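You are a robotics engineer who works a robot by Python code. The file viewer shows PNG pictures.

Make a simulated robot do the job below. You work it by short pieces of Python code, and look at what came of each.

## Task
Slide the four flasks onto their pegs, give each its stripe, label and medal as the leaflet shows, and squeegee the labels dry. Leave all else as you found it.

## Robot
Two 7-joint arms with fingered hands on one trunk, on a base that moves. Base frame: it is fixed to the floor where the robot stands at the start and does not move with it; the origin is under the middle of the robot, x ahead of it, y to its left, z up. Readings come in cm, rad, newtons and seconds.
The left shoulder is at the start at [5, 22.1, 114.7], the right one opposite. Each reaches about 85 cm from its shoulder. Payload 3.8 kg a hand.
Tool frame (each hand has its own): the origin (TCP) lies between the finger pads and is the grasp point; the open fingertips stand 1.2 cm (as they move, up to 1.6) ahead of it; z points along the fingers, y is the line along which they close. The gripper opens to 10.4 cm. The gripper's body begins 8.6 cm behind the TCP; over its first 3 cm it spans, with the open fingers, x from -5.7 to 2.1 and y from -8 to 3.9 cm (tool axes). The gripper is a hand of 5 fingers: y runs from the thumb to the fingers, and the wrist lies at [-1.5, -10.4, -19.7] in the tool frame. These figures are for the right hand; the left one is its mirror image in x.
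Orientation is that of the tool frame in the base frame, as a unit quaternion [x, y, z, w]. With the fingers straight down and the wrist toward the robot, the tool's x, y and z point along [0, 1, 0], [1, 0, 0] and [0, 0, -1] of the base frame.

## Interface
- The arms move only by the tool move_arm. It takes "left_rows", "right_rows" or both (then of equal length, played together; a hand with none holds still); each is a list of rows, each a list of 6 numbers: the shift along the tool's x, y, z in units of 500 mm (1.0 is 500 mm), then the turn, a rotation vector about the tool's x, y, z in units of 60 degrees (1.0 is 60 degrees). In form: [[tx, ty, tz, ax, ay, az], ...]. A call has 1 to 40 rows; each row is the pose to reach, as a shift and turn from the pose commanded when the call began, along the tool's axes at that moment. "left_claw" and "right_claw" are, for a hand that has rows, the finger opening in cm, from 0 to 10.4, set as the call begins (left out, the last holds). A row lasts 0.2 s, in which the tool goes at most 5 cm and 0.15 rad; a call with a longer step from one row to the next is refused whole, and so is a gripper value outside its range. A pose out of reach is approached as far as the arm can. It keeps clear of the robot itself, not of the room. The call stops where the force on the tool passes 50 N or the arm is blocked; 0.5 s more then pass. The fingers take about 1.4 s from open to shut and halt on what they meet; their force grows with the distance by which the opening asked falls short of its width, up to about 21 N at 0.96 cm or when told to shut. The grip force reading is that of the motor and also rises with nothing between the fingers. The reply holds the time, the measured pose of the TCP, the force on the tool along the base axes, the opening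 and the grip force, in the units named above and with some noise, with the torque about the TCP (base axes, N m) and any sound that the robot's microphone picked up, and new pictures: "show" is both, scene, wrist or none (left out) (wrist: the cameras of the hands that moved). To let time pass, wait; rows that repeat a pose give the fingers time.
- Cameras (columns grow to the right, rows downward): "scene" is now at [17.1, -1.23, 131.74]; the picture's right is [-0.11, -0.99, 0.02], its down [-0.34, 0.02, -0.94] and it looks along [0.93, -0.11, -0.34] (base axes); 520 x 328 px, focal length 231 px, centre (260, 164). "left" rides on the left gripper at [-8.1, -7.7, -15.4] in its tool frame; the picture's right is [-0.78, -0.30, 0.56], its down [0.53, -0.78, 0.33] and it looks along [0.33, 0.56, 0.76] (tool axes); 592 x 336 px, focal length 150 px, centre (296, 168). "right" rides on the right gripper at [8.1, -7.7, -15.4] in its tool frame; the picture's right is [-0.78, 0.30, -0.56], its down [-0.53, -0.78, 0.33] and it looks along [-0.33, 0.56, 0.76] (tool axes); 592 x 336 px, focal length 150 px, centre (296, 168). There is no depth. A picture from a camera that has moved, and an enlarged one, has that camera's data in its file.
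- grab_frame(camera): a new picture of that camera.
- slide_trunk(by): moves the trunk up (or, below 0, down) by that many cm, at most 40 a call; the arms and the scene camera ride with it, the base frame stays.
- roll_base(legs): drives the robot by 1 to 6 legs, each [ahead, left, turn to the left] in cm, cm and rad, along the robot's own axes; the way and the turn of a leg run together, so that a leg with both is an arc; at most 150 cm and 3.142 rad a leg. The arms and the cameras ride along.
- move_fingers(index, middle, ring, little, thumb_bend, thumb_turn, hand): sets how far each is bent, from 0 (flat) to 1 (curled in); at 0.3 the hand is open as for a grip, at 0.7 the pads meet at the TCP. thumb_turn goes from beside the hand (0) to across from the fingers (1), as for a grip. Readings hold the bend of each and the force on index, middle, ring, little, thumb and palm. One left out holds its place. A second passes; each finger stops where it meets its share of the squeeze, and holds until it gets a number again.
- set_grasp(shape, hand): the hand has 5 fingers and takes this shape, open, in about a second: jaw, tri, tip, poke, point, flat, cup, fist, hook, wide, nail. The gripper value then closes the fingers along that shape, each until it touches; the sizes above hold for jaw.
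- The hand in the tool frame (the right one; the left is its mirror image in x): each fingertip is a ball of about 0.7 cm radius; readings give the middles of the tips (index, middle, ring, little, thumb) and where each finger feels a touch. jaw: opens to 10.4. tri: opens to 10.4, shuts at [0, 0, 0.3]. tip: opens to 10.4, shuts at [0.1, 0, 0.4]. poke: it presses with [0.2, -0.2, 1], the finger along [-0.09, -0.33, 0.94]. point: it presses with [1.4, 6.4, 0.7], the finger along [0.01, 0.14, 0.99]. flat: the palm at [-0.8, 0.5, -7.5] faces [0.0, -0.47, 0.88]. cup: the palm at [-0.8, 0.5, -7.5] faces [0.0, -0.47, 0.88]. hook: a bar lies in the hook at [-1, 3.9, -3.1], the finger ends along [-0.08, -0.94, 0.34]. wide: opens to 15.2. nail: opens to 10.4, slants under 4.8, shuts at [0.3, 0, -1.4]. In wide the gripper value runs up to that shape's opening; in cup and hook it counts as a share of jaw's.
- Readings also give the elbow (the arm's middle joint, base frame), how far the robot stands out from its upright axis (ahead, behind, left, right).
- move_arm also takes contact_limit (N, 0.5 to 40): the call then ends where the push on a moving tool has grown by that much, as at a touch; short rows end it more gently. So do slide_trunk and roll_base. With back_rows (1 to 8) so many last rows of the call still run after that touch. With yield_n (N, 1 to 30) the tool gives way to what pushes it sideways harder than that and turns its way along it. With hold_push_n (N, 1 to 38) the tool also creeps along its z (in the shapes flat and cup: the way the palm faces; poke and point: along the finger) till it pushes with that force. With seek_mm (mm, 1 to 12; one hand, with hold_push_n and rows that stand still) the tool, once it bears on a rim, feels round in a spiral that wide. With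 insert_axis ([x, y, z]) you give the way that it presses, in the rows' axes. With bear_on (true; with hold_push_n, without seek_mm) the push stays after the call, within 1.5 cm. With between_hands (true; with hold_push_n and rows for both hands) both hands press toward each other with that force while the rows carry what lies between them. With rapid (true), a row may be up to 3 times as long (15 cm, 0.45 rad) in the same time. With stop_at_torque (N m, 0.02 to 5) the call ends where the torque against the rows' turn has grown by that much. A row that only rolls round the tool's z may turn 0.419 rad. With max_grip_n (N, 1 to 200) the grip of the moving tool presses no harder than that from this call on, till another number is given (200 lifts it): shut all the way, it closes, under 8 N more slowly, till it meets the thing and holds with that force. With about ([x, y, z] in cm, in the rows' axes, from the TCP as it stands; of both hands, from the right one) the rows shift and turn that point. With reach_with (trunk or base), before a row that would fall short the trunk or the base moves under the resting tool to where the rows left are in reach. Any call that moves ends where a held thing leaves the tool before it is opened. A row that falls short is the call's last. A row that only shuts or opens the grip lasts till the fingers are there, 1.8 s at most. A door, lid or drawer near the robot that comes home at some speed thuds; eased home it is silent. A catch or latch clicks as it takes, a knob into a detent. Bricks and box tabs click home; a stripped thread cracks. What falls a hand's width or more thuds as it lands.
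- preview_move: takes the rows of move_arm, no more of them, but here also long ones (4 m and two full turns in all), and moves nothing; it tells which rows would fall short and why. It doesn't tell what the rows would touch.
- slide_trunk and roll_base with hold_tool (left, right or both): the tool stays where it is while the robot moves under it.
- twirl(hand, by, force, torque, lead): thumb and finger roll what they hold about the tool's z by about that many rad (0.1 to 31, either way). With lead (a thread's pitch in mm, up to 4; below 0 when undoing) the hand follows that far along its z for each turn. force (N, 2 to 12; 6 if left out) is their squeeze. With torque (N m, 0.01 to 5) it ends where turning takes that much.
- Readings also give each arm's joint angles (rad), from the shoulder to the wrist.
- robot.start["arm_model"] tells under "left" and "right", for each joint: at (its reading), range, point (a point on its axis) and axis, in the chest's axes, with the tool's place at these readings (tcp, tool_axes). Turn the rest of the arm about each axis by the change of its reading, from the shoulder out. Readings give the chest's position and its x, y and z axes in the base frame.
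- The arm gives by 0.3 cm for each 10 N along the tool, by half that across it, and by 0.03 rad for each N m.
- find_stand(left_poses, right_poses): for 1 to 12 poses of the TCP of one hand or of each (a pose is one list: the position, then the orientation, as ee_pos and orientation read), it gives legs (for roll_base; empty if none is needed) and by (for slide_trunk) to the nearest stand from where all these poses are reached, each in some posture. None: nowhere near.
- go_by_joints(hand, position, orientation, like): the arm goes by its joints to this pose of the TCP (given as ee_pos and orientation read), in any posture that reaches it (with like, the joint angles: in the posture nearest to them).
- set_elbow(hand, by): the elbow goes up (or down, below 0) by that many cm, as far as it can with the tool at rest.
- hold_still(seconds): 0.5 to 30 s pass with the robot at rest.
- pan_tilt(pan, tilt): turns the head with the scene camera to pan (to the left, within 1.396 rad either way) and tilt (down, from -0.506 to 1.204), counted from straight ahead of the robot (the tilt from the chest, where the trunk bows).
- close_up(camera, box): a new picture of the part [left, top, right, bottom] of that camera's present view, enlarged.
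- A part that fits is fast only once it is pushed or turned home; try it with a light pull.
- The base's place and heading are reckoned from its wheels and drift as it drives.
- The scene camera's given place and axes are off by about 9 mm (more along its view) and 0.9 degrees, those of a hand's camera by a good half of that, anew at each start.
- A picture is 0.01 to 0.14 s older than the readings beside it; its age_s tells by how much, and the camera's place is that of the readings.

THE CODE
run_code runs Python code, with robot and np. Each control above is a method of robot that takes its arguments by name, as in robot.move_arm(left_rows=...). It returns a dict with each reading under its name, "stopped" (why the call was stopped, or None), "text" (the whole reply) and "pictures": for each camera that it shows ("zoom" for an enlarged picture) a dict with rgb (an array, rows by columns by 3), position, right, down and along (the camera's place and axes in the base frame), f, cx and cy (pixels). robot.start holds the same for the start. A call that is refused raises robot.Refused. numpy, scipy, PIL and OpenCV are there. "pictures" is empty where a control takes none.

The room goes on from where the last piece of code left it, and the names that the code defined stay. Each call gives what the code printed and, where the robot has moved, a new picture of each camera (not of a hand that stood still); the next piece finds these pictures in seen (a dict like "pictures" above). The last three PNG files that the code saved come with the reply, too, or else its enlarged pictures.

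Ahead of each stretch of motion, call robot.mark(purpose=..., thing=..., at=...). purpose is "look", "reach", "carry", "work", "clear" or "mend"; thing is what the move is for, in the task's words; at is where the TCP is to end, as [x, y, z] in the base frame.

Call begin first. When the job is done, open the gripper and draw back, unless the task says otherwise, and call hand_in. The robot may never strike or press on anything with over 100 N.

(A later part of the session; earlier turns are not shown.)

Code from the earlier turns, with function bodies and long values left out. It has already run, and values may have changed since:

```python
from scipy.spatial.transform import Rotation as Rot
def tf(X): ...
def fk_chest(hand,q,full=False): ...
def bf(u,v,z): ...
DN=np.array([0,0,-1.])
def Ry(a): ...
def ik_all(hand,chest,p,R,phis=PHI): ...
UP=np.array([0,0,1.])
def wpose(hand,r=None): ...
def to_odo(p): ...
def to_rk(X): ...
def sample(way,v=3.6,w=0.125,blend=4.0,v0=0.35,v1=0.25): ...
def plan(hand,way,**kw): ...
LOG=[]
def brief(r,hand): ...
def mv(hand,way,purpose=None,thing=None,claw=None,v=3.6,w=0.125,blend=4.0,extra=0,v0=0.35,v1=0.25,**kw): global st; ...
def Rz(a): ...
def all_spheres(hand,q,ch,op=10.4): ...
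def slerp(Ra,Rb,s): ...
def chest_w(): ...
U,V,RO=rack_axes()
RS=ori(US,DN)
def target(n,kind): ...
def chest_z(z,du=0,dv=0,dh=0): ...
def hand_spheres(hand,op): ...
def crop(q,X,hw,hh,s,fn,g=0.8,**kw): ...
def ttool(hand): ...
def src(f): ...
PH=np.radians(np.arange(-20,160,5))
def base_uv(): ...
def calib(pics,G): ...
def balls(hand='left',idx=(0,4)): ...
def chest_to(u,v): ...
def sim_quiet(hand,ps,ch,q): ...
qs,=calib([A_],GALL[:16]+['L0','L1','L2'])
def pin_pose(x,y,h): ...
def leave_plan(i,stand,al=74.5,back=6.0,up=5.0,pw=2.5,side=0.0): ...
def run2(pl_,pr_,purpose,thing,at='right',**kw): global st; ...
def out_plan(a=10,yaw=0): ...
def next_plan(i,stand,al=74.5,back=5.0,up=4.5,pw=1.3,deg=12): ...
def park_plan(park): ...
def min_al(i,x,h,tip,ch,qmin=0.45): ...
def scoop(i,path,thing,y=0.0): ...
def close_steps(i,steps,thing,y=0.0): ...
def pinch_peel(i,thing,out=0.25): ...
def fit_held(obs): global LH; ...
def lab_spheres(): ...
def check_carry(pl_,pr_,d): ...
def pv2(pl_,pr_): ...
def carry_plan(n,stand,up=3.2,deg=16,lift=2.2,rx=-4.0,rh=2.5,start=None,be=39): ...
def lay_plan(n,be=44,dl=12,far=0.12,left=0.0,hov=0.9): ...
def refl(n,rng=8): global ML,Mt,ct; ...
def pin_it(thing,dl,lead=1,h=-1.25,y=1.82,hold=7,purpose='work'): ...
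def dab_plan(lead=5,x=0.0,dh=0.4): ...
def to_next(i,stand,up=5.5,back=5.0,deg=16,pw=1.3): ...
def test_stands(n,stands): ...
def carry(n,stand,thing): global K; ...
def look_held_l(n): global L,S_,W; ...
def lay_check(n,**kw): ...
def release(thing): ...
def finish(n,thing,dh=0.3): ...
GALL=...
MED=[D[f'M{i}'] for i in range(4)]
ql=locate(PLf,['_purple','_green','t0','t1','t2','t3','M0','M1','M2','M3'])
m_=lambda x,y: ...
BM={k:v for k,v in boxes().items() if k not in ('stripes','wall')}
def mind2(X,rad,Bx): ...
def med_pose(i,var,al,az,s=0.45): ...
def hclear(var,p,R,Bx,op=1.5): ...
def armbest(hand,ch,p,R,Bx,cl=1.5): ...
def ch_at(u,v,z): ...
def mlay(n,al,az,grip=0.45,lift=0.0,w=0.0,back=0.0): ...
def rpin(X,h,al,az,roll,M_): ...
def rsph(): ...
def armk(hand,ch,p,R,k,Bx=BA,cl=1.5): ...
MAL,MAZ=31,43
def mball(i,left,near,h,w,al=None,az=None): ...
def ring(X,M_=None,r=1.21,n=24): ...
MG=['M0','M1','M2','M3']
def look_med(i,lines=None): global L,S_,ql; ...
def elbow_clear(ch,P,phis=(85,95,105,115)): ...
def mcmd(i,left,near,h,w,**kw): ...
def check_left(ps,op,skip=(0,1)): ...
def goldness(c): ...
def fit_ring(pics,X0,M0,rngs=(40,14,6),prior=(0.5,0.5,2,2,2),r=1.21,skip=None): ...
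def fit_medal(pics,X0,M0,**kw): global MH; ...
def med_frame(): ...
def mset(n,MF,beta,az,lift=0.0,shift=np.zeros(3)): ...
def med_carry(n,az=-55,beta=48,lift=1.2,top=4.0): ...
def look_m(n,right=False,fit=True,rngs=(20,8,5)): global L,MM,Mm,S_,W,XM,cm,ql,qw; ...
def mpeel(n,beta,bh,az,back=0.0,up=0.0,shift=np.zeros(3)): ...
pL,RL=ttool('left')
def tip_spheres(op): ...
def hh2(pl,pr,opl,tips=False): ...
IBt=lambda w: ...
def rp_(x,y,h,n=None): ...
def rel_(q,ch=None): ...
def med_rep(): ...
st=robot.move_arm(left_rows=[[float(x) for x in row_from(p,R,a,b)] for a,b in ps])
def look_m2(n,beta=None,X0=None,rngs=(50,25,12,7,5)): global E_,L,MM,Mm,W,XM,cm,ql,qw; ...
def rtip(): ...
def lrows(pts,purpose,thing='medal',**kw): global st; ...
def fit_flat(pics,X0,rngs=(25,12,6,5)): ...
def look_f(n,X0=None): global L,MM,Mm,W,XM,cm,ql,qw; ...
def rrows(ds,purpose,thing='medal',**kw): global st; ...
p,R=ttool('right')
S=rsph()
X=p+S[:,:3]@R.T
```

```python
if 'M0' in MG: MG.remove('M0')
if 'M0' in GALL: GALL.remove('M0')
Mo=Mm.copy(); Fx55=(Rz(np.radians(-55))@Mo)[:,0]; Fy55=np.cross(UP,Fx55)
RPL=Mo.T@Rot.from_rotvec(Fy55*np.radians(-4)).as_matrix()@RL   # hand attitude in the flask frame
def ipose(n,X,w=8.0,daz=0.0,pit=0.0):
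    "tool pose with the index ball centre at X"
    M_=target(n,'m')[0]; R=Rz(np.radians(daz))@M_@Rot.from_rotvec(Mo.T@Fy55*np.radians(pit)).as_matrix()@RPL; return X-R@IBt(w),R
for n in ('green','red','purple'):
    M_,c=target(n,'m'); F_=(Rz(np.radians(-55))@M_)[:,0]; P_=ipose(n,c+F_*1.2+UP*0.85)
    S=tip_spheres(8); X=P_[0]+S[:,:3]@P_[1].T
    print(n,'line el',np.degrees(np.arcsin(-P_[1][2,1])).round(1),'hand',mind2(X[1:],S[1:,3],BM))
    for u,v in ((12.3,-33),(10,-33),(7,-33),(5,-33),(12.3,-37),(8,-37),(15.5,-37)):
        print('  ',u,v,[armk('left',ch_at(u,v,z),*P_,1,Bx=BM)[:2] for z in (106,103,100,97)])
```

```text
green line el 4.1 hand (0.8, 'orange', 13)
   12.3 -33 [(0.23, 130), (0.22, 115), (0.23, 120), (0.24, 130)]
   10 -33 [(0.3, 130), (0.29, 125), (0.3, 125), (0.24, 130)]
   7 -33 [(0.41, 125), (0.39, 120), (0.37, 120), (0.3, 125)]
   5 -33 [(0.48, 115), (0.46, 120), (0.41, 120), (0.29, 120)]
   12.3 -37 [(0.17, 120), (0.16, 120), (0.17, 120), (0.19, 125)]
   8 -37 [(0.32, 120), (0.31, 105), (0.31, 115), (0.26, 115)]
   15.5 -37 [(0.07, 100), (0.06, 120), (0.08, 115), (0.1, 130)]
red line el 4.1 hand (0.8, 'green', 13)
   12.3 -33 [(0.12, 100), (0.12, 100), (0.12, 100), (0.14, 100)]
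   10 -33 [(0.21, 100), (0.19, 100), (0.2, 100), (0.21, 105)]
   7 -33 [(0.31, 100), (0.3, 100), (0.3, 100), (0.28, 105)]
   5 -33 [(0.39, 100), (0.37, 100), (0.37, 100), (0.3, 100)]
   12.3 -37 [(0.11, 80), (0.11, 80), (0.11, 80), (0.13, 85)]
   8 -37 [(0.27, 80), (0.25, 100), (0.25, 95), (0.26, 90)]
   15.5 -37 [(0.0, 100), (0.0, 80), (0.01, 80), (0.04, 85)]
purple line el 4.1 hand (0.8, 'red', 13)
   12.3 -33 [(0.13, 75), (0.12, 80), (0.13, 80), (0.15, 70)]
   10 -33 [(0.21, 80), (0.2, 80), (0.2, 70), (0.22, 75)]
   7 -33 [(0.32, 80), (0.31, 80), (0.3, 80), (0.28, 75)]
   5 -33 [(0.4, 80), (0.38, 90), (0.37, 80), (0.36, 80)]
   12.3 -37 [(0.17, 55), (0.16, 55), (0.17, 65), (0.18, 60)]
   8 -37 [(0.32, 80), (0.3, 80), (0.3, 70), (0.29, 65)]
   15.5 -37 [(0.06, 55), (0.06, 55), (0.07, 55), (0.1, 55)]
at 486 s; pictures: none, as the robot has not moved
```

```python
_hs_old=hand_spheres
def hand_spheres(hand,op,tip=None):
    if hand=='left' and st['left_shape']=='tip' and op>4.5: return tip_spheres(op)
    return _hs_old(hand,op)
pr,Rr=wpose('right'); PARK=bf(56,-49,103.5)
pr_,_=plan('right',[(pr+UP*1.0,Rr,0.4),(pr+UP*1.8-Mm[:,0]*3+Mm[:,1]*0.8,Rr,1.2),(pr+UP*4.5-Mm[:,0]*9+Mm[:,1]*0.5,Rr,3),(PARK,Rr)],v=2.8,v0=0.3,v1=0.4)
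p,R=wpose('left'); H=mcmd(1,2.6,1.2,3.6,1.8)
print(to_rk(p),to_rk(H[0]),Rot.from_matrix(H[1]@R.T).as_rotvec(),len(pr_))
A=(p+UP*5+U*3+V*2,slerp(R,H[1],0.15))
pl_,_=plan('left',[(p+UP*2+V*0.3,R,1.0),A],v=1.0,w=0.06,v0=0.6,v1=0.6); print(len(pl_))
n=max(len(pl_),len(pr_)); print([hh2(pl_[min(k,len(pl_)-1)],pr_[min(k,len(pr_)-1)],8,True)[0] for k in range(n)])
check_left(pl_,8)
Q,m,er=sim_quiet('right',pr_,chest_w(),np.array(st['right_joint angles'])); print(Q[-1].round(2),m.min().round(2),rel_(Q[-1]))
S=rsph(); print(min(mind2((a+S[:,:3]@b.T)[2:],S[2:,3],BM) for a,b in pr_))
# second part, with the trunk 3 cm lower
ch2=ch_at(*base_uv(),100.3); Ql=sim_quiet('left',pl_,chest_w(),np.array(st['left_joint angles']))[0][-1]
A2=(A[0]-UP*3,A[1]); way=[(H[0]-U*4+UP*0.5,slerp(R,H[1],0.92),3),H]
ps=sample([A2]+way,v=3.0,w=0.125); Q,m,e=sim_quiet('left',ps,ch2,Ql); print(len(ps),Q[-1].round(2),m.round(2),e)
S=hand_spheres('left',1.8); print(min(mind2(a+S[:,:3]@b.T,S[:,3],BM)+(k,) for k,(a,b) in enumerate(ps)),min(mind2(*[x[-6:] for x in all_spheres('left',q,ch2,1.8)],BM) for q in Q))
```

```text
[ -6.761 -15.747   8.674] [21.551  9.009  9.94 ] [-0.842 -0.018  1.14 ] 11
8
[1.33, 2.89, 2.94, 3.26, 4.29, 5.91, 7.73, 9.87, 11.75, 13.21, 14.28]
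hand (5.4, 'orange', 3, 0) [ 1.   3.1 -3. ] arm (13.5, 'leaflet', 2) margins [0.41 0.9  0.79 0.58 1.41 0.43 2.25] err 0.0 end q [ 2.55  0.54 -1.75  1.78 -1.37  1.57 -0.72]
[ 1.86  1.43 -1.34  1.93 -0.24  1.07  2.28] 0.58 (array([ 28.1, -83.3, 102.8]), array([ 57.5, -70.4, 110. ]))
(1.7, 'rackwall', 10)
14 [ 2.28  0.42 -1.73  0.44 -1.14  1.58 -0.78] [0.36 0.82 0.79 0.4  1.51 0.41 2.22] 3.879518196394156e-05
(-0.1, 'shelf', 26, 13) (4.7, 'leaflet', 2)
at 486 s; pictures: none, as the robot has not moved
```

```python
print(BM['shelf'][1:],tf(BM['shelf'][1]),BM['holder'][1:],tf(BM['holder'][1]))
S=hand_spheres('left',1.8)
def hcl(P_,keys): X=P_[0]+S[:,:3]@P_[1].T; return mind2(X[2:],S[2:,3],{k:BM[k] for k in keys})
for i in (1,2,3):
  for al,az in ((31,43),(36,43),(31,50),(36,50),(40,50)):
    print(i,al,az,[hcl(mball(i,*a,1.8,al=al,az=az),['shelf'])[::2] for a in ((2.6,1.2,2.0),(1.1,.15,-.85),(1.3,.3,1.5))],hcl(mball(i,1.1,.15,-.85,1.8,al=al,az=az),['holder','table','wall','leaflet','rackwall']),hcl(mball(i,2.1,.7,-.8,1.8,al=al,az=az),['holder','table','wall','leaflet','rackwall']), tf(mball(i,1.1,.15,-.85,1.8,al=al,az=az)[0]+mball(i,1.1,.15,-.85,1.8,al=al,az=az)[1]@[1.5,-10.4,-19.7]).round(1))
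```

```text
(array([ 71.358,  73.038, 135.   ]), array([10. , 40. , 15.5])) [ 92.   44.3 135. ] (array([85.221, 19.473, 90.48 ]), array([11.7 ,  1.88,  2.48])) [ 86.75 -10.78  90.48]
1 31 43 [(1.0, 24), (4.1, 24), (2.2, 24)] (0.5, 'holder', 9) (1.2, 'holder', 12) [ 82.1  -0.8 112.6]
1 36 43 [(1.4, 24), (4.4, 24), (2.8, 24)] (0.5, 'holder', 9) (1.0, 'holder', 12) [ 83.3  -2.2 113.5]
1 31 50 [(2.0, 24), (4.8, 24), (3.1, 24)] (-0.3, 'holder', 9) (0.7, 'holder', 9) [ 81.3  -1.9 112.6]
1 36 50 [(2.2, 24), (5.1, 24), (3.6, 24)] (-0.2, 'holder', 9) (0.7, 'holder', 9) [ 82.7  -3.1 113.5]
1 40 50 [(2.9, 24), (5.5, 24), (4.0, 25)] (0.1, 'holder', 9) (0.8, 'holder', 9) [ 83.8  -4.1 114. ]
2 31 43 [(1.0, 24), (4.2, 24), (2.3, 24)] (0.5, 'holder', 9) (1.2, 'holder', 12) [ 85.4  -0.9 112.6]
2 36 43 [(1.5, 24), (4.4, 24), (2.8, 24)] (0.5, 'holder', 9) (1.0, 'holder', 12) [ 86.6  -2.2 113.5]
2 31 50 [(1.8, 24), (4.9, 24), (3.1, 24)] (-0.3, 'holder', 9) (0.7, 'holder', 9) [ 84.6  -2.  112.6]
2 36 50 [(2.3, 24), (5.1, 24), (3.7, 24)] (-0.2, 'holder', 9) (0.7, 'holder', 9) [ 86.   -3.2 113.5]
2 40 50 [(2.9, 24), (5.6, 24), (4.0, 25)] (0.1, 'holder', 9) (0.8, 'holder', 9) [ 87.1  -4.2 114. ]
3 31 43 [(1.0, 24), (4.2, 24), (2.3, 24)] (0.5, 'holder', 9) (1.2, 'holder', 12) [ 88.7  -0.9 112.6]
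3 36 43 [(1.5, 24), (4.4, 24), (2.9, 24)] (0.3, 'wall', 25) (0.8, 'wall', 25) [ 89.9  -2.3 113.5]
3 31 50 [(1.8, 24), (4.9, 24), (3.2, 24)] (-0.3, 'holder', 9) (0.7, 'holder', 9) [ 87.9  -2.  112.6]
3 36 50 [(2.3, 24), (5.2, 24), (3.7, 24)] (-0.2, 'holder', 9) (0.7, 'holder', 9) [ 89.3  -3.2 113.5]
3 40 50 [(3.0, 24), (5.6, 24), (4.0, 25)] (0.1, 'holder', 9) (0.8, 'holder', 9) [ 90.4  -4.2 114. ]
at 486 s; pictures: none, as the robot has not moved
```

```python
H=mcmd(1,2.7,1.2,1.0,1.8)
way=[(H[0]-U*7+UP*1.8,slerp(R,H[1],0.85),3.5),H]
ps=sample([A2]+way,v=3.0,w=0.125); Q,m,e=sim_quiet('left',ps,ch2,Ql); print(len(ps),Q[-1].round(2),m.round(2),e)
S=hand_spheres('left',1.8); S8=tip_spheres(8)
for k,(a,b) in enumerate(ps): Sx=S8 if k<5 else S; print(k,mind2(a+Sx[:,:3]@b.T,Sx[:,3],BM),mind2(*[x[-6:] for x in all_spheres('left',Q[k],ch2,1.8)],BM))
```

```text
14 [ 2.25  0.49 -1.75  0.58 -1.14  1.51 -0.74] [0.36 0.9  0.78 0.54 1.5  0.41 2.27] 1.7662656861478002e-05
0 (2.6, 'rackwall', 0) (10.0, 'leaflet', 2)
1 (2.2, 'rackwall', 0) (8.8, 'leaflet', 2)
2 (1.8, 'rackwall', 0) (7.5, 'leaflet', 2)
3 (2.2, 'rackwall', 0) (6.5, 'leaflet', 2)
4 (2.8, 'holder', 1) (5.8, 'leaflet', 2)
5 (3.6, 'rackwall', 8) (5.2, 'leaflet', 2)
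6 (2.9, 'holder', 1) (4.7, 'leaflet', 2)
7 (2.4, 'holder', 0) (4.3, 'leaflet', 2)
8 (2.2, 'holder', 0) (3.9, 'leaflet', 2)
9 (2.3, 'holder', 0) (3.7, 'leaflet', 2)
10 (2.6, 'holder', 0) (3.9, 'leaflet', 2)
11 (2.1, 'shelf', 26) (4.9, 'leaflet', 2)
12 (1.7, 'shelf', 26) (6.2, 'leaflet', 2)
13 (1.7, 'shelf', 26) (7.4, 'shelf', 5)
at 486 s; pictures: none, as the robot has not moved
```

```python
A=(p+UP*6+U*3+V*2,slerp(R,H[1],0.15))
pl_,_=plan('left',[(p+UP*2+V*0.3,R,1.0),A],v=0.9,w=0.06,v0=0.6,v1=0.6)
run2(pl_,pr_,'clear','medal')
robot.mark(purpose='reach',thing='medal',at=[float(x) for x in to_odo(H[0]).round(1)])
st=robot.slide_trunk(by=-3.0); LOG.append(st); brief(st,'left'); brief(st,'right'); print(chest_w()[0])
p,R=wpose('left')
way=[(H[0]-U*7+UP*1.9,slerp(R,H[1],0.83),3.5),H]
ps,_=plan('left',way,v=3.0); o,a,e=check_left(ps,1.8)
if o>1.0 and a>2.5 and e<0.1:
    mv('left',way,'reach','medal',claw=1.8,v=3.0)
    look_med(1)
```

```text
t=489.0 stop=None left rk=[ -3.65 -13.75  14.6 ] F=[-1.3, 0.4, -0.6] T=[0.03, 0.01, 0.0] w=8.0 gf=0.0 ff=[0.1, 0.0, 0.0, 0.0, 0.0, 0.0] el=[ 43.   2. 118.] q=[2.555, 0.527, -1.724, 1.758, -1.354, 1.602, -0.74]
   | left joints allow a turn about the tool's z of: [1.92, -4.189]
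   | right joints allow a turn about the tool's z of: [0.524, -1.745]
t=489.0 stop=None right rk=[-12.07 -32.71  14.85] F=[-0.6, -0.4, 0.2] T=[0.01, -0.01, 0.0] w=0.01 gf=0.1 ff=[0.0, 0.0, 0.0, 0.0, 0.1, 0.0] el=[ 29. -83. 103.] q=[1.84, 1.431, -1.316, 1.941, -0.258, 1.065, 2.295]
   | left joints allow a turn about the tool's z of: [1.92, -4.189]
   | right joints allow a turn about the tool's z of: [0.524, -1.745]
t=490.0 stop=None left rk=[ -3.83 -13.85  11.69] F=[0.0, 0.1, -0.2] T=[0.01, -0.01, 0.04] w=8.0 gf=0.0 ff=[0.0, 0.0, 0.1, 0.0, 0.1, 0.0] el=[ 48.   3. 108.] q=[2.278, 0.522, -1.306, 1.792, -1.578, 1.897, -0.675]
t=490.0 stop=None right rk=[-12.23 -32.72  11.9 ] F=[0.2, -0.5, 0.7] T=[0.0, -0.02, -0.02] w=0.01 gf=0.0 ff=[0.1, 0.0, 0.0, 0.1, 0.1, 0.0] el=[ 30. -83.  97.] q=[1.344, 1.424, -0.698, 1.984, -0.342, 1.084, 2.398]
[ 28.858 -24.201  99.534]
hand (1.7, 'shelf', 24, 13) [  1.5 -10.4 -19.7] arm (0.8, 'leaflet', 2) margins [0.7  0.8  1.26 0.4  1.28 0.12 2.24] err 0.0 end q [ 2.13  0.4  -1.28  0.44 -1.55  1.63 -0.77]
at 490 s; pictures: scene, right, left
```

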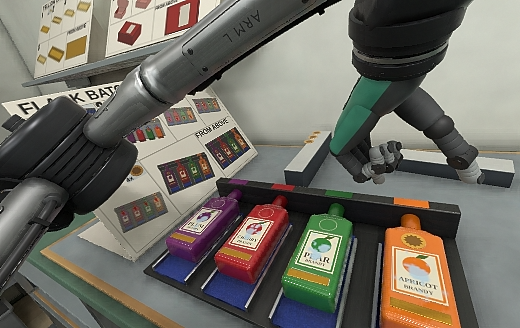

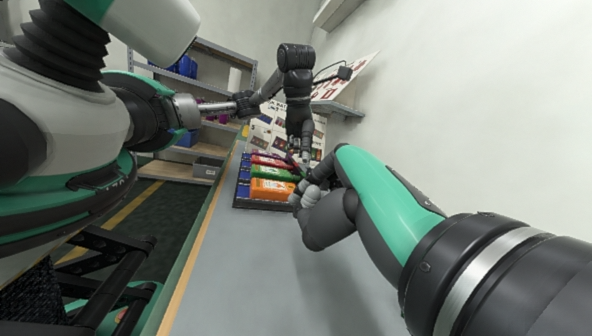

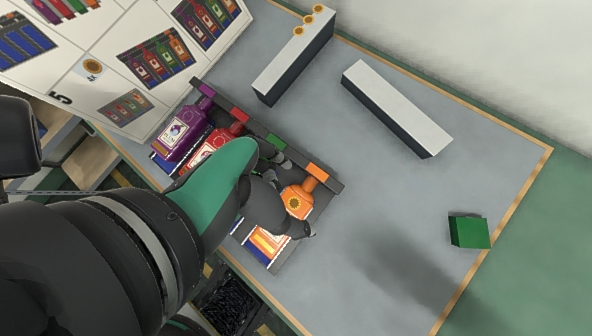

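```python
ch=chest_w(); q0=np.array(st['left_joint angles']); print(mind2(*[x[-6:] for x in all_spheres('left',q0,ch,8)],BM))
def lel(q,ch): P=fk_chest('left',q,True)[2]@ch[1].T+ch[0]; return np.round(tf(P[3]),1)
Qs,mg,el=ik_all('left',ch,p,R,PH)
for i in range(len(PH)):
    q=Qs[i,1]; e=lel(q,ch)
    if 107<e[2]<124 and mg[i,1]>0 and e[1]>-8:
        Q,m,er=sim_quiet('left',ps,ch,q); print(np.degrees(PH[i]).round(),e,mg[i,1].round(2),'->',Q[-1].round(2),m.min().round(2),lel(Q[-1],ch),min(mind2(*[x[-6:] for x in all_spheres('left',q_,ch,1.8)],BM) for q_ in Q))
```

```text
(7.1, 'leaflet', 2)
105.0 [ 47.2   1.7 108.2] 0.11 -> [ 2.13  0.4  -1.29  0.44 -1.54  1.63 -0.77] 0.12 [ 49.7  -1.5 104.7] (0.9, 'leaflet', 2)
110.0 [ 46.3   2.  109.9] 0.18 -> [ 2.16  0.41 -1.4   0.44 -1.44  1.61 -0.77] 0.19 [ 49.6  -1.5 105.1] (1.5, 'leaflet', 2)
115.0 [ 45.3   2.2 111.5] 0.24 -> [ 2.18  0.41 -1.51  0.44 -1.35  1.59 -0.77] 0.25 [ 49.5  -1.4 105.4] (2.2, 'leaflet', 2)
120.0 [ 44.3   2.3 113.1] 0.31 -> [ 2.21  0.41 -1.61  0.44 -1.25  1.57 -0.78] 0.31 [ 49.4  -1.4 105.8] (3.0, 'leaflet', 2)
125.0 [ 43.2   2.2 114.7] 0.35 -> [ 2.23  0.41 -1.72  0.44 -1.15  1.55 -0.78] 0.36 [ 49.3  -1.4 106.2] (3.7, 'leaflet', 2)
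130.0 [ 42.    1.9 116.3] 0.27 -> [ 2.26  0.4  -1.82  0.44 -1.06  1.53 -0.79] 0.28 [ 49.2  -1.5 106.5] (4.5, 'leaflet', 2)
135.0 [ 40.8   1.5 117.7] 0.19 -> [ 2.28  0.4  -1.92  0.44 -0.96  1.52 -0.8 ] 0.2 [ 49.1  -1.6 106.9] (5.4, 'leaflet', 2)
140.0 [ 39.6   0.9 119.1] 0.11 -> [ 2.3   0.39 -2.02  0.44 -0.87  1.5  -0.82] 0.12 [ 49.   -1.7 107.2] (6.3, 'leaflet', 2)
145.0 [ 38.3   0.2 120.4] 0.04 -> [ 2.32  0.38 -2.11  0.44 -0.79  1.49 -0.83] 0.05 [ 49.   -1.9 107.5] (7.2, 'leaflet', 2)
at 490 s; pictures: none, as the robot has not moved
```

```python
robot.mark(purpose='reach',thing='medal',at=[float(x) for x in to_odo(H[0]).round(1)])
st=robot.set_elbow(hand='left',by=7.0); LOG.append(st); brief(st,'left')
p,R=wpose('left')
way=[(H[0]-U*7+UP*1.9,slerp(R,H[1],0.83),3.5),H]
ps,_=plan('left',way,v=3.0); o,a,e=check_left(ps,1.8)
if o>1.0 and a>2.5 and e<0.1:
    mv('left',way,'reach','medal',claw=1.8,v=3.0)
    look_med(1)
```

```text
t=491.2 stop=None left rk=[ -3.74 -13.89  11.53] F=[-0.1, 0.2, 0.8] T=[-0.02, 0.01, -0.01] w=8.0 gf=0.1 ff=[0.1, 0.0, 0.1, 0.0, 0.0, 0.0] el=[ 44.   3. 115.] q=[2.615, 0.545, -1.682, 1.792, -1.342, 1.637, -0.705]
hand (1.7, 'shelf', 24, 13) [  1.5 -10.4 -19.7] arm (3.6, 'leaflet', 2) margins [0.36 0.82 0.81 0.42 1.52 0.38 2.23] err 0.0 end q [ 2.24  0.42 -1.72  0.46 -1.15  1.55 -0.77]
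t=494.8 stop=None left rk=[21.47  9.09  7.62] F=[0.1, -0.5, -0.1] T=[0.01, -0.02, 0.02] w=1.88 gf=0.1 ff=[0.1, 0.0, 0.0, 0.0, 0.1, 0.1] el=[ 50.  -0. 106.] q=[2.251, 0.442, -1.717, 0.497, -1.157, 1.543, -0.756]
   | left joints allow a turn about the tool's z of: [3.491, 0.0]
   rows 15 err [-0.09 -0.02  0.28] [ 0.002 -0.002  0.002]
locate 50 rms 0.24 true [21.62  9.16  7.43] off [ 0.16  0.07 -0.18] [ 0.001  0.002 -0.002]
index (left,far,up) [ 2.75 -1.26  1.13]
thumb (left,far,up) [ 1.55 -0.1   3.88]
at 495 s; pictures: scene, left, l.png, s.png
```

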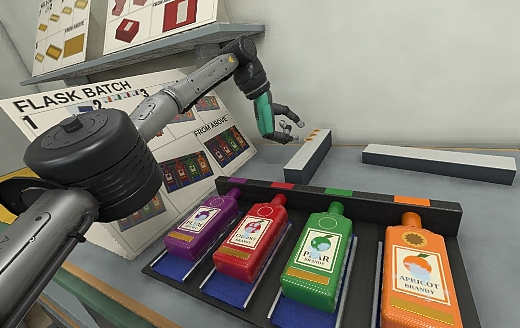

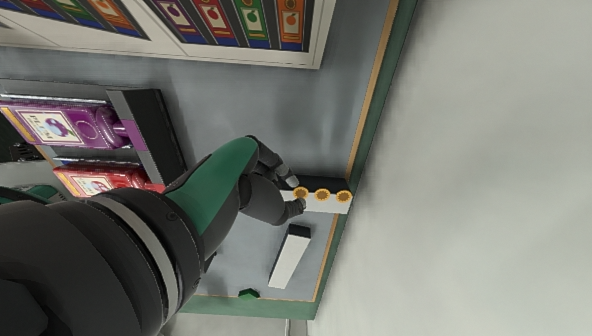

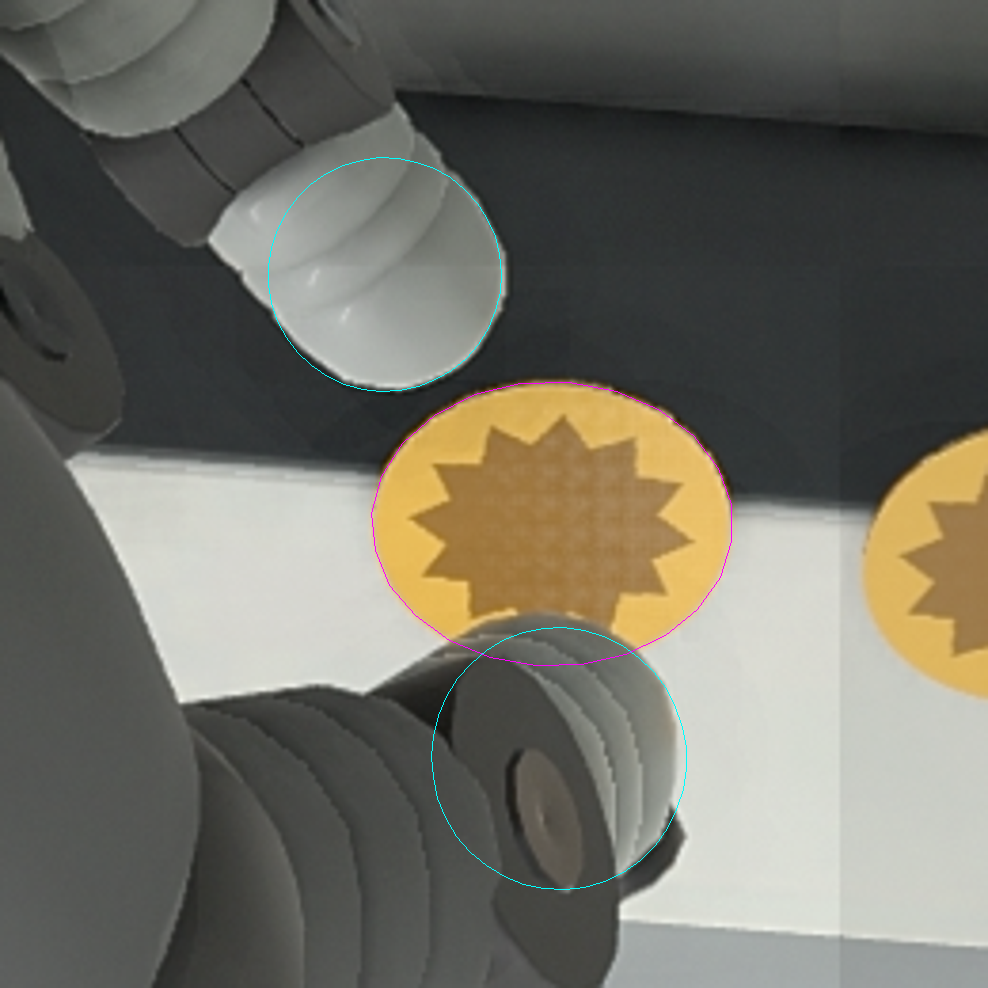

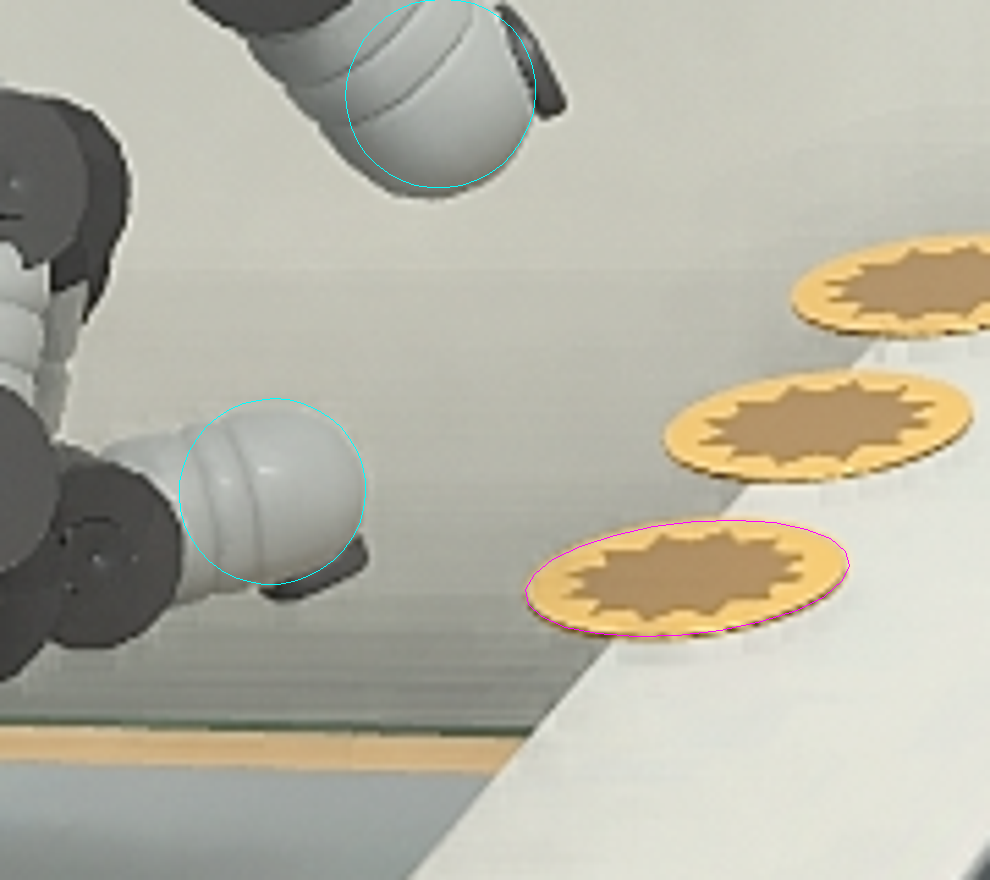

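```python
way=[(*mcmd(1,2.5,1.0,-0.3,1.8),0.5),(*mcmd(1,2.1,0.7,-1.0,1.8),0.4),mcmd(1,1.17,0.18,-1.0,1.8)]
ps,_=plan('left',way,v=0.6); o,a,e=check_left(ps,1.8)
mv('left',way,'reach','medal',v=0.6)
look_med(1)
```

```text
hand (0.5, 'holder', 9, 7) [ 4.4  3.1 -4.5] arm (6.2, 'purple', 2) margins [0.72 0.81 0.85 0.45 1.7  0.47 2.26] err 0.0 end q [ 2.21  0.41 -1.72  0.48 -1.16  1.5  -0.75]
t=496.8 stop=None left rk=[22.73  7.57  5.44] F=[-0.5, 0.7, -0.7] T=[0.0, 0.04, 0.01] w=1.88 gf=0.0 ff=[0.1, 0.0, 0.1, 0.0, 0.0, 0.0] el=[ 50.  -2. 105.] q=[2.208, 0.387, -1.714, 0.443, -1.159, 1.508, -0.766]
   | left joints allow a turn about the tool's z of: [3.491, 0.0]
   rows 8 err [ 0.22  0.1  -0.07] [0.002 0.    0.   ]
locate 37 rms 0.3 true [22.73  7.67  5.3 ] off [-0.    0.09 -0.14] [ 0.003  0.003 -0.003]
index (left,far,up) [ 1.28 -0.13 -1.  ]
thumb (left,far,up) [0.07 1.03 1.74]
at 497 s; pictures: scene, left, l.png, s.png
```

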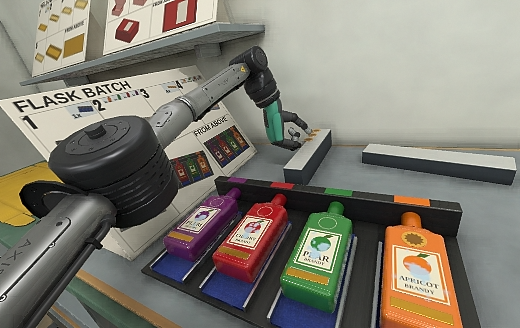

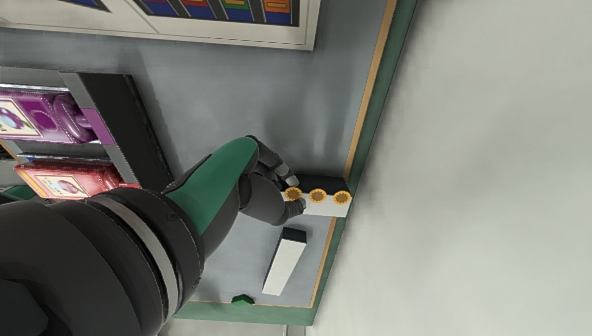

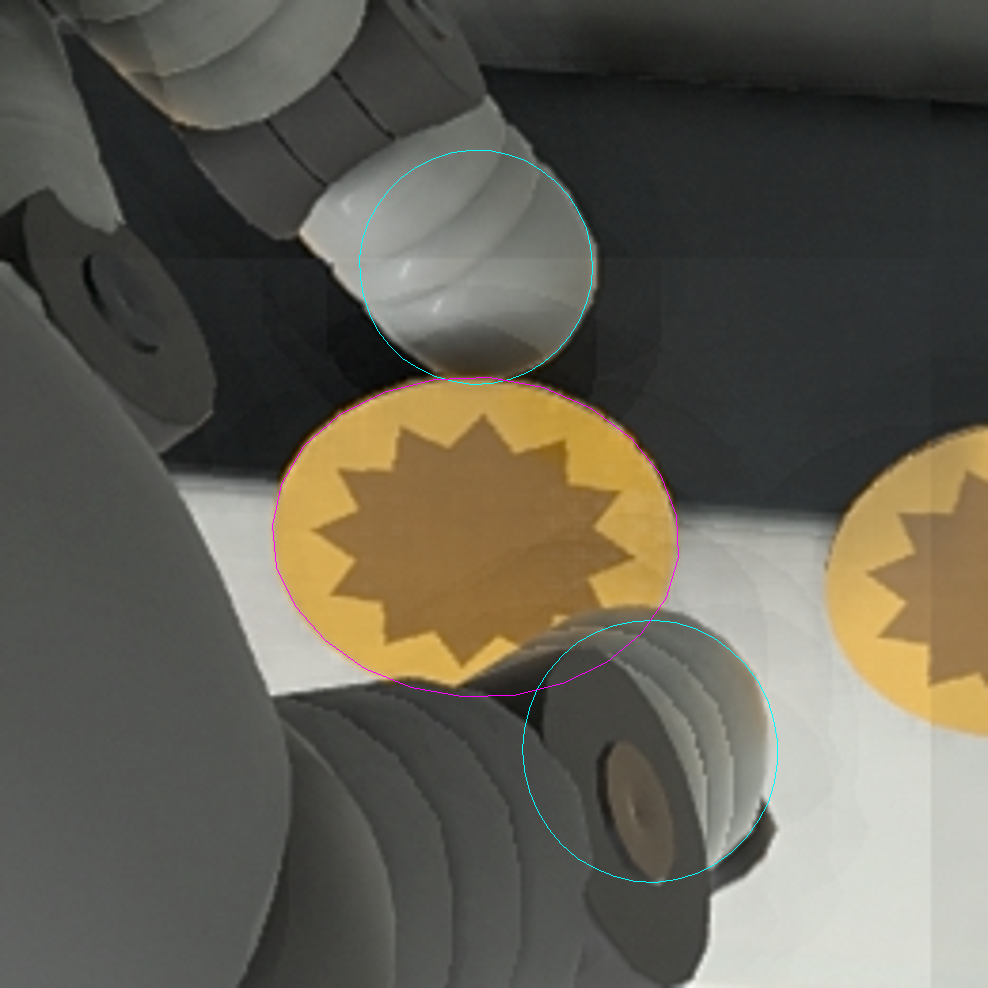

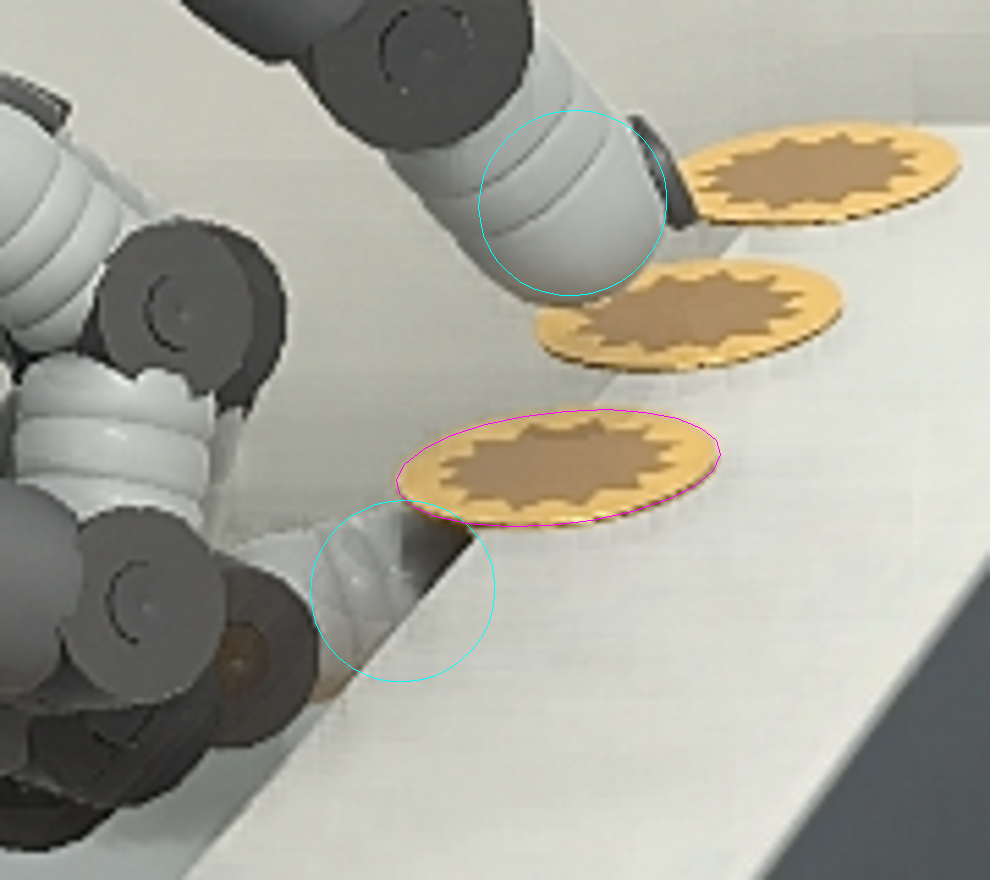

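```python
I0=balls()[0][0]; Fa=np.cross(RS[:,0],UP)
def mpt(i,l,nr,h): return MED[i]+RS[:,0]*l-Fa*nr+UP*h
lrows([mpt(1,*a) for a in ((1.18,0.15,-0.9),(1.13,0.17,-0.7),(1.12,0.18,-0.45),(1.12,0.18,-0.15),(1.15,0.2,0.2),(1.2,0.25,0.6),(1.25,0.3,0.8))],'carry')
look_med(1)
XM,MM=fit_medal([ql,qs],balls()[0][0]-RS[:,0]*1.13+Fa*0.17+UP*0.7,RS,rngs=(14,8,5))
LN=[ring(XM,MM)]; L=crop(ql,XM,130,130,3.8,'l.png',lines=LN,balls=balls()); S_=crop(qs,XM,90,80,5.5,'s.png',lines=LN,balls=balls())
MF=med_frame()
```

```text
t=498.5 stop=None left rk=[22.55  7.69  7.37] F=[-0.4, 0.3, -0.1] T=[0.02, 0.03, 0.04] w=1.91 gf=0.0 ff=[0.1, 0.0, 0.0, 0.0, 0.0, 0.0] el=[ 51.  -3. 106.] q=[2.227, 0.325, -1.709, 0.323, -1.159, 1.56, -0.81]
   | left joints allow a turn about the tool's z of: [3.491, 0.0]
locate 39 rms 0.31 true [22.61  7.74  7.14] off [ 0.06  0.04 -0.23] [ 0.001  0.002 -0.001]
index (left,far,up) [ 1.34 -0.25  0.84]
thumb (left,far,up) [0.14 0.91 3.58]
ring n [32, 8] rms 0.66
centre in tool [0.29 0.23 0.49] normal in tool [-0.311  0.946  0.091] tilt 31.0 ball in medal frame [ 0.14 -0.26  1.14]
ball: radial 0.29 below 1.29
at 499 s; pictures: scene, left, l.png, s.png
```

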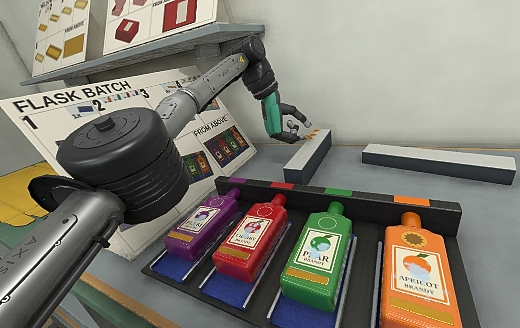

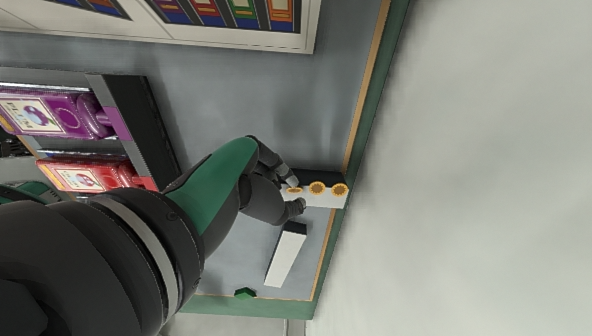

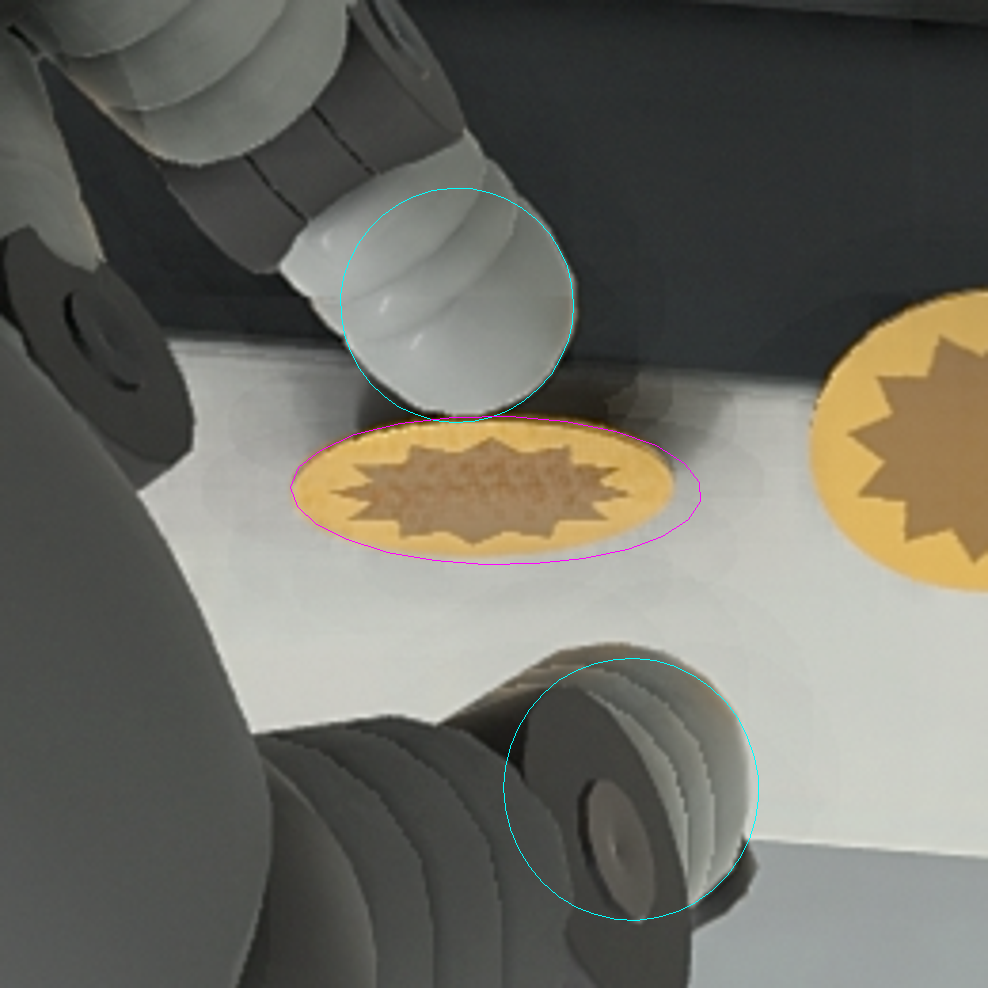

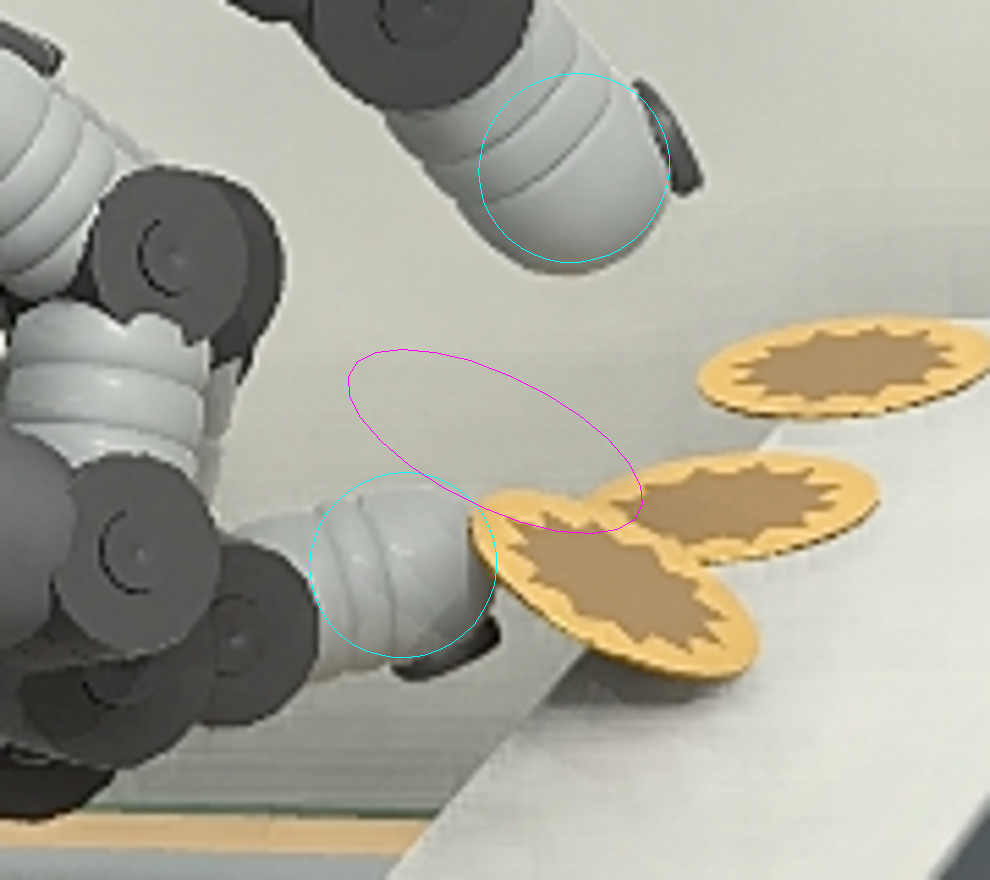

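```python
M0=RS@Ry(np.radians(35)); X0=MED[1]-RS[:,0]*1.21+M0[:,0]*1.21
XM,MM=fit_medal([ql,qs],X0,M0,rngs=(25,14,8,5))
def rep_h(i):
    dn=DN-MM[:,2]*(DN@MM[:,2]); dn/=max(np.linalg.norm(dn),1e-6); E_=XM+dn*1.21; hz=dn*[1,1,0]; hz/=np.linalg.norm(hz)
    g=lambda X:(((X-MED[i])@RS)*[1,1,-1]).round(2)
    print('centre',g(XM),'low rim',g(E_),'top rim',g(XM-dn*1.21),'slope az',np.degrees(np.arctan2(*((-hz@RS)[1::-1]))).round(1),'index',g(balls()[0][0]),'thumb',g(balls()[1][0])); return E_
E_=rep_h(1)
LN=[ring(XM,MM)]; L=crop(ql,XM,130,130,3.8,'l.png',lines=LN,balls=balls()); S_=crop(qs,XM,90,80,5.5,'s.png',lines=LN,balls=balls())
for r in LOG:
    if 446<r['clock']<464: print(r['clock'],r['left_grip_width'],r['left_finger forces'],r['left_wrist_force'],np.round(r['left_ee_pos'],2),r.get('left_touch'))
```

```text
ring n [48, 45] rms 0.48
centre in tool [0.91 0.89 1.57] normal in tool [-0.289  0.954  0.083] tilt 30.7 ball in medal frame [ 1.46 -0.21  0.61]
centre [-0.22  0.02  0.6 ] low rim [-1.25  0.17 -0.01] top rim [ 0.81 -0.14  1.22] slope az -8.4 index [ 1.34 -0.25  0.84] thumb [0.14 0.91 3.58]
455.4 1.03 [0.0, 0.0, 0.0, 0.0, 0.1, 0.0] [-0.6, -0.8, 0.0] [84.34 22.35 97.96] None
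457.9 1.03 [0.0, 0.0, 0.1, 0.1, 0.1, 0.0] [0.3, -0.7, -0.4] [84.2  22.87 97.99] None
459.9 1.87 [1.6, 0.0, 0.1, 0.0, 0.1, 0.0] [0.3, 2.3, 0.4] [85.85 21.31 93.69] [[0.52, 1.69, 1.09], None, None, None, None]
461.2 1.86 [3.2, 0.1, 0.1, 0.0, 0.0, 0.0] [-1.3, 2.5, -0.4] [85.54 21.19 94.79] [[0.44, 1.8, 1.09], None, None, None, None]
at 499 s; pictures: l.png, s.png
```

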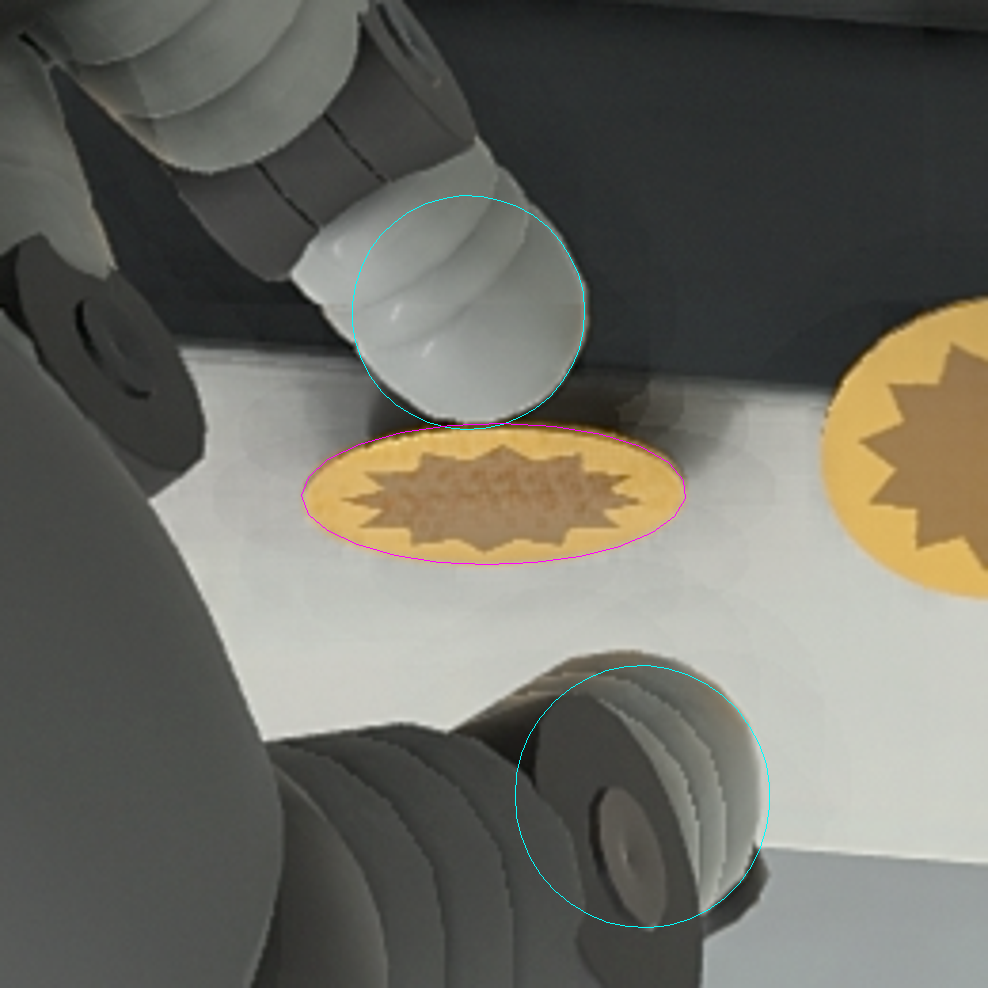

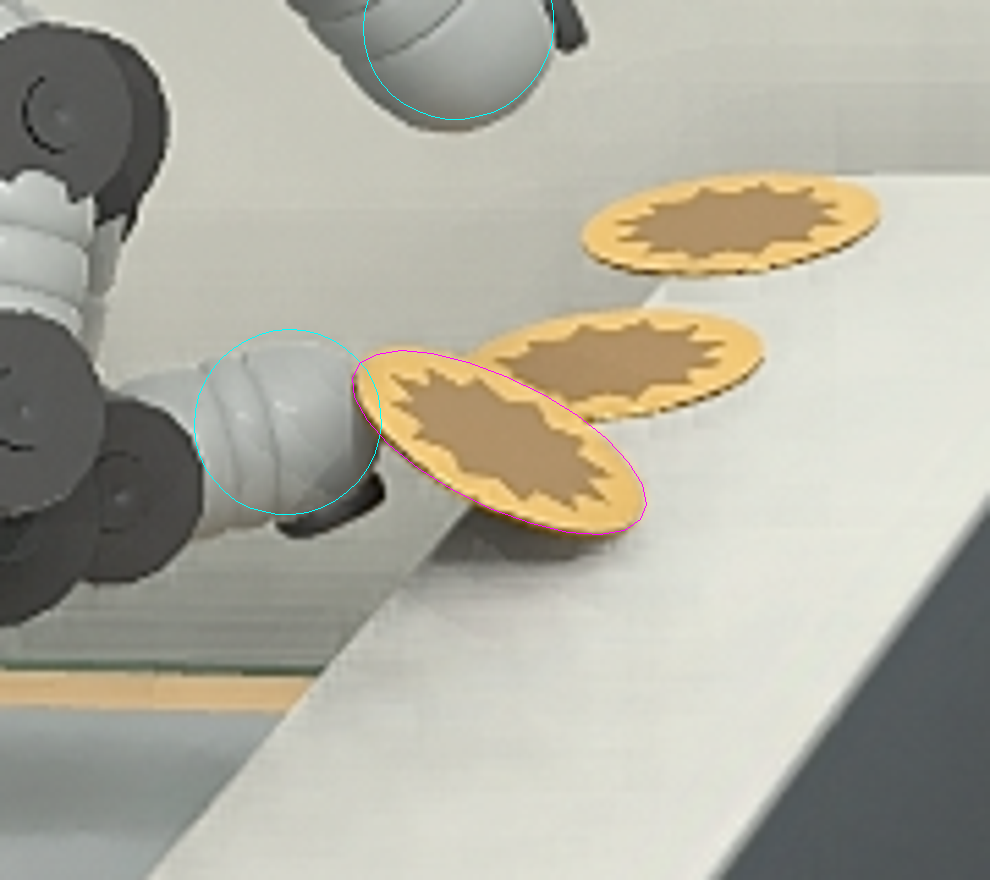

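```python
def ipos(i,l,nr,h,w_to,w_now):
    "place of the index ball at the present opening, when it is to be at (l,nr,h) once shut to w_to"
    p_,R_=mball(i,l,nr,h,w_to); return p_+R_@IBt(w_now)
wn=st['left_grip_width']; Iend=ipos(1,1.12,0.2,-0.72,0.5,wn); print((((Iend-MED[1])@RS)*[1,1,-1]).round(2))
p,R=ttool('left'); print('ball by reading',(R.T@(balls()[0][0]-p)).round(2),IBt(wn))
lrows([mpt(1,*a) for a in ((1.41,0.26,0.68),(1.52,0.28,0.45),(1.63,0.3,0.15),(1.71,0.32,-0.2),(1.76,0.36,-0.6),(1.72,0.42,-1.05))]+[mpt(1,1.55,0.45,-1.3),Iend],'mend')
look_med(1)
XM,MM=fit_ring([ql,qs],MED[1],RS,rngs=(25,14,8,5)); E_=rep_h(1)
LN=[ring(XM,MM)]; L=crop(ql,XM,130,130,3.8,'l.png',lines=LN,balls=balls()); S_=crop(qs,XM,90,80,5.5,'s.png',lines=LN,balls=balls())
```

```text
[ 1.38 -0.49 -1.31]
ball by reading [0.04 1.37 0.32] [0.05  1.455 0.3  ]
t=500.4 stop=None left rk=[22.29  7.58  5.  ] F=[0.0, 0.4, 0.8] T=[0.0, -0.02, -0.01] w=1.91 gf=0.0 ff=[0.0, 0.0, 0.0, 0.0, 0.1, 0.0] el=[ 50.   0. 105.] q=[2.211, 0.449, -1.712, 0.557, -1.169, 1.484, -0.719]
   | left joints allow a turn about the tool's z of: [3.491, 0.0]
locate 27 rms 0.21 true [22.27  7.66  4.89] off [-0.02  0.08 -0.11] [ 0.003  0.005 -0.004]
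index (left,far,up) [ 1.27 -0.59 -1.41]
thumb (left,far,up) [0.06 0.57 1.33]
ring n [28, 48] rms 0.26
centre [-0.37 -0.02 -0.01] low rim [-0.41 -1.23 -0.04] top rim [-0.34  1.19  0.01] slope az 88.3 index [ 1.27 -0.59 -1.41] thumb [0.06 0.57 1.33]
at 500 s; pictures: scene, left, l.png, s.png
```

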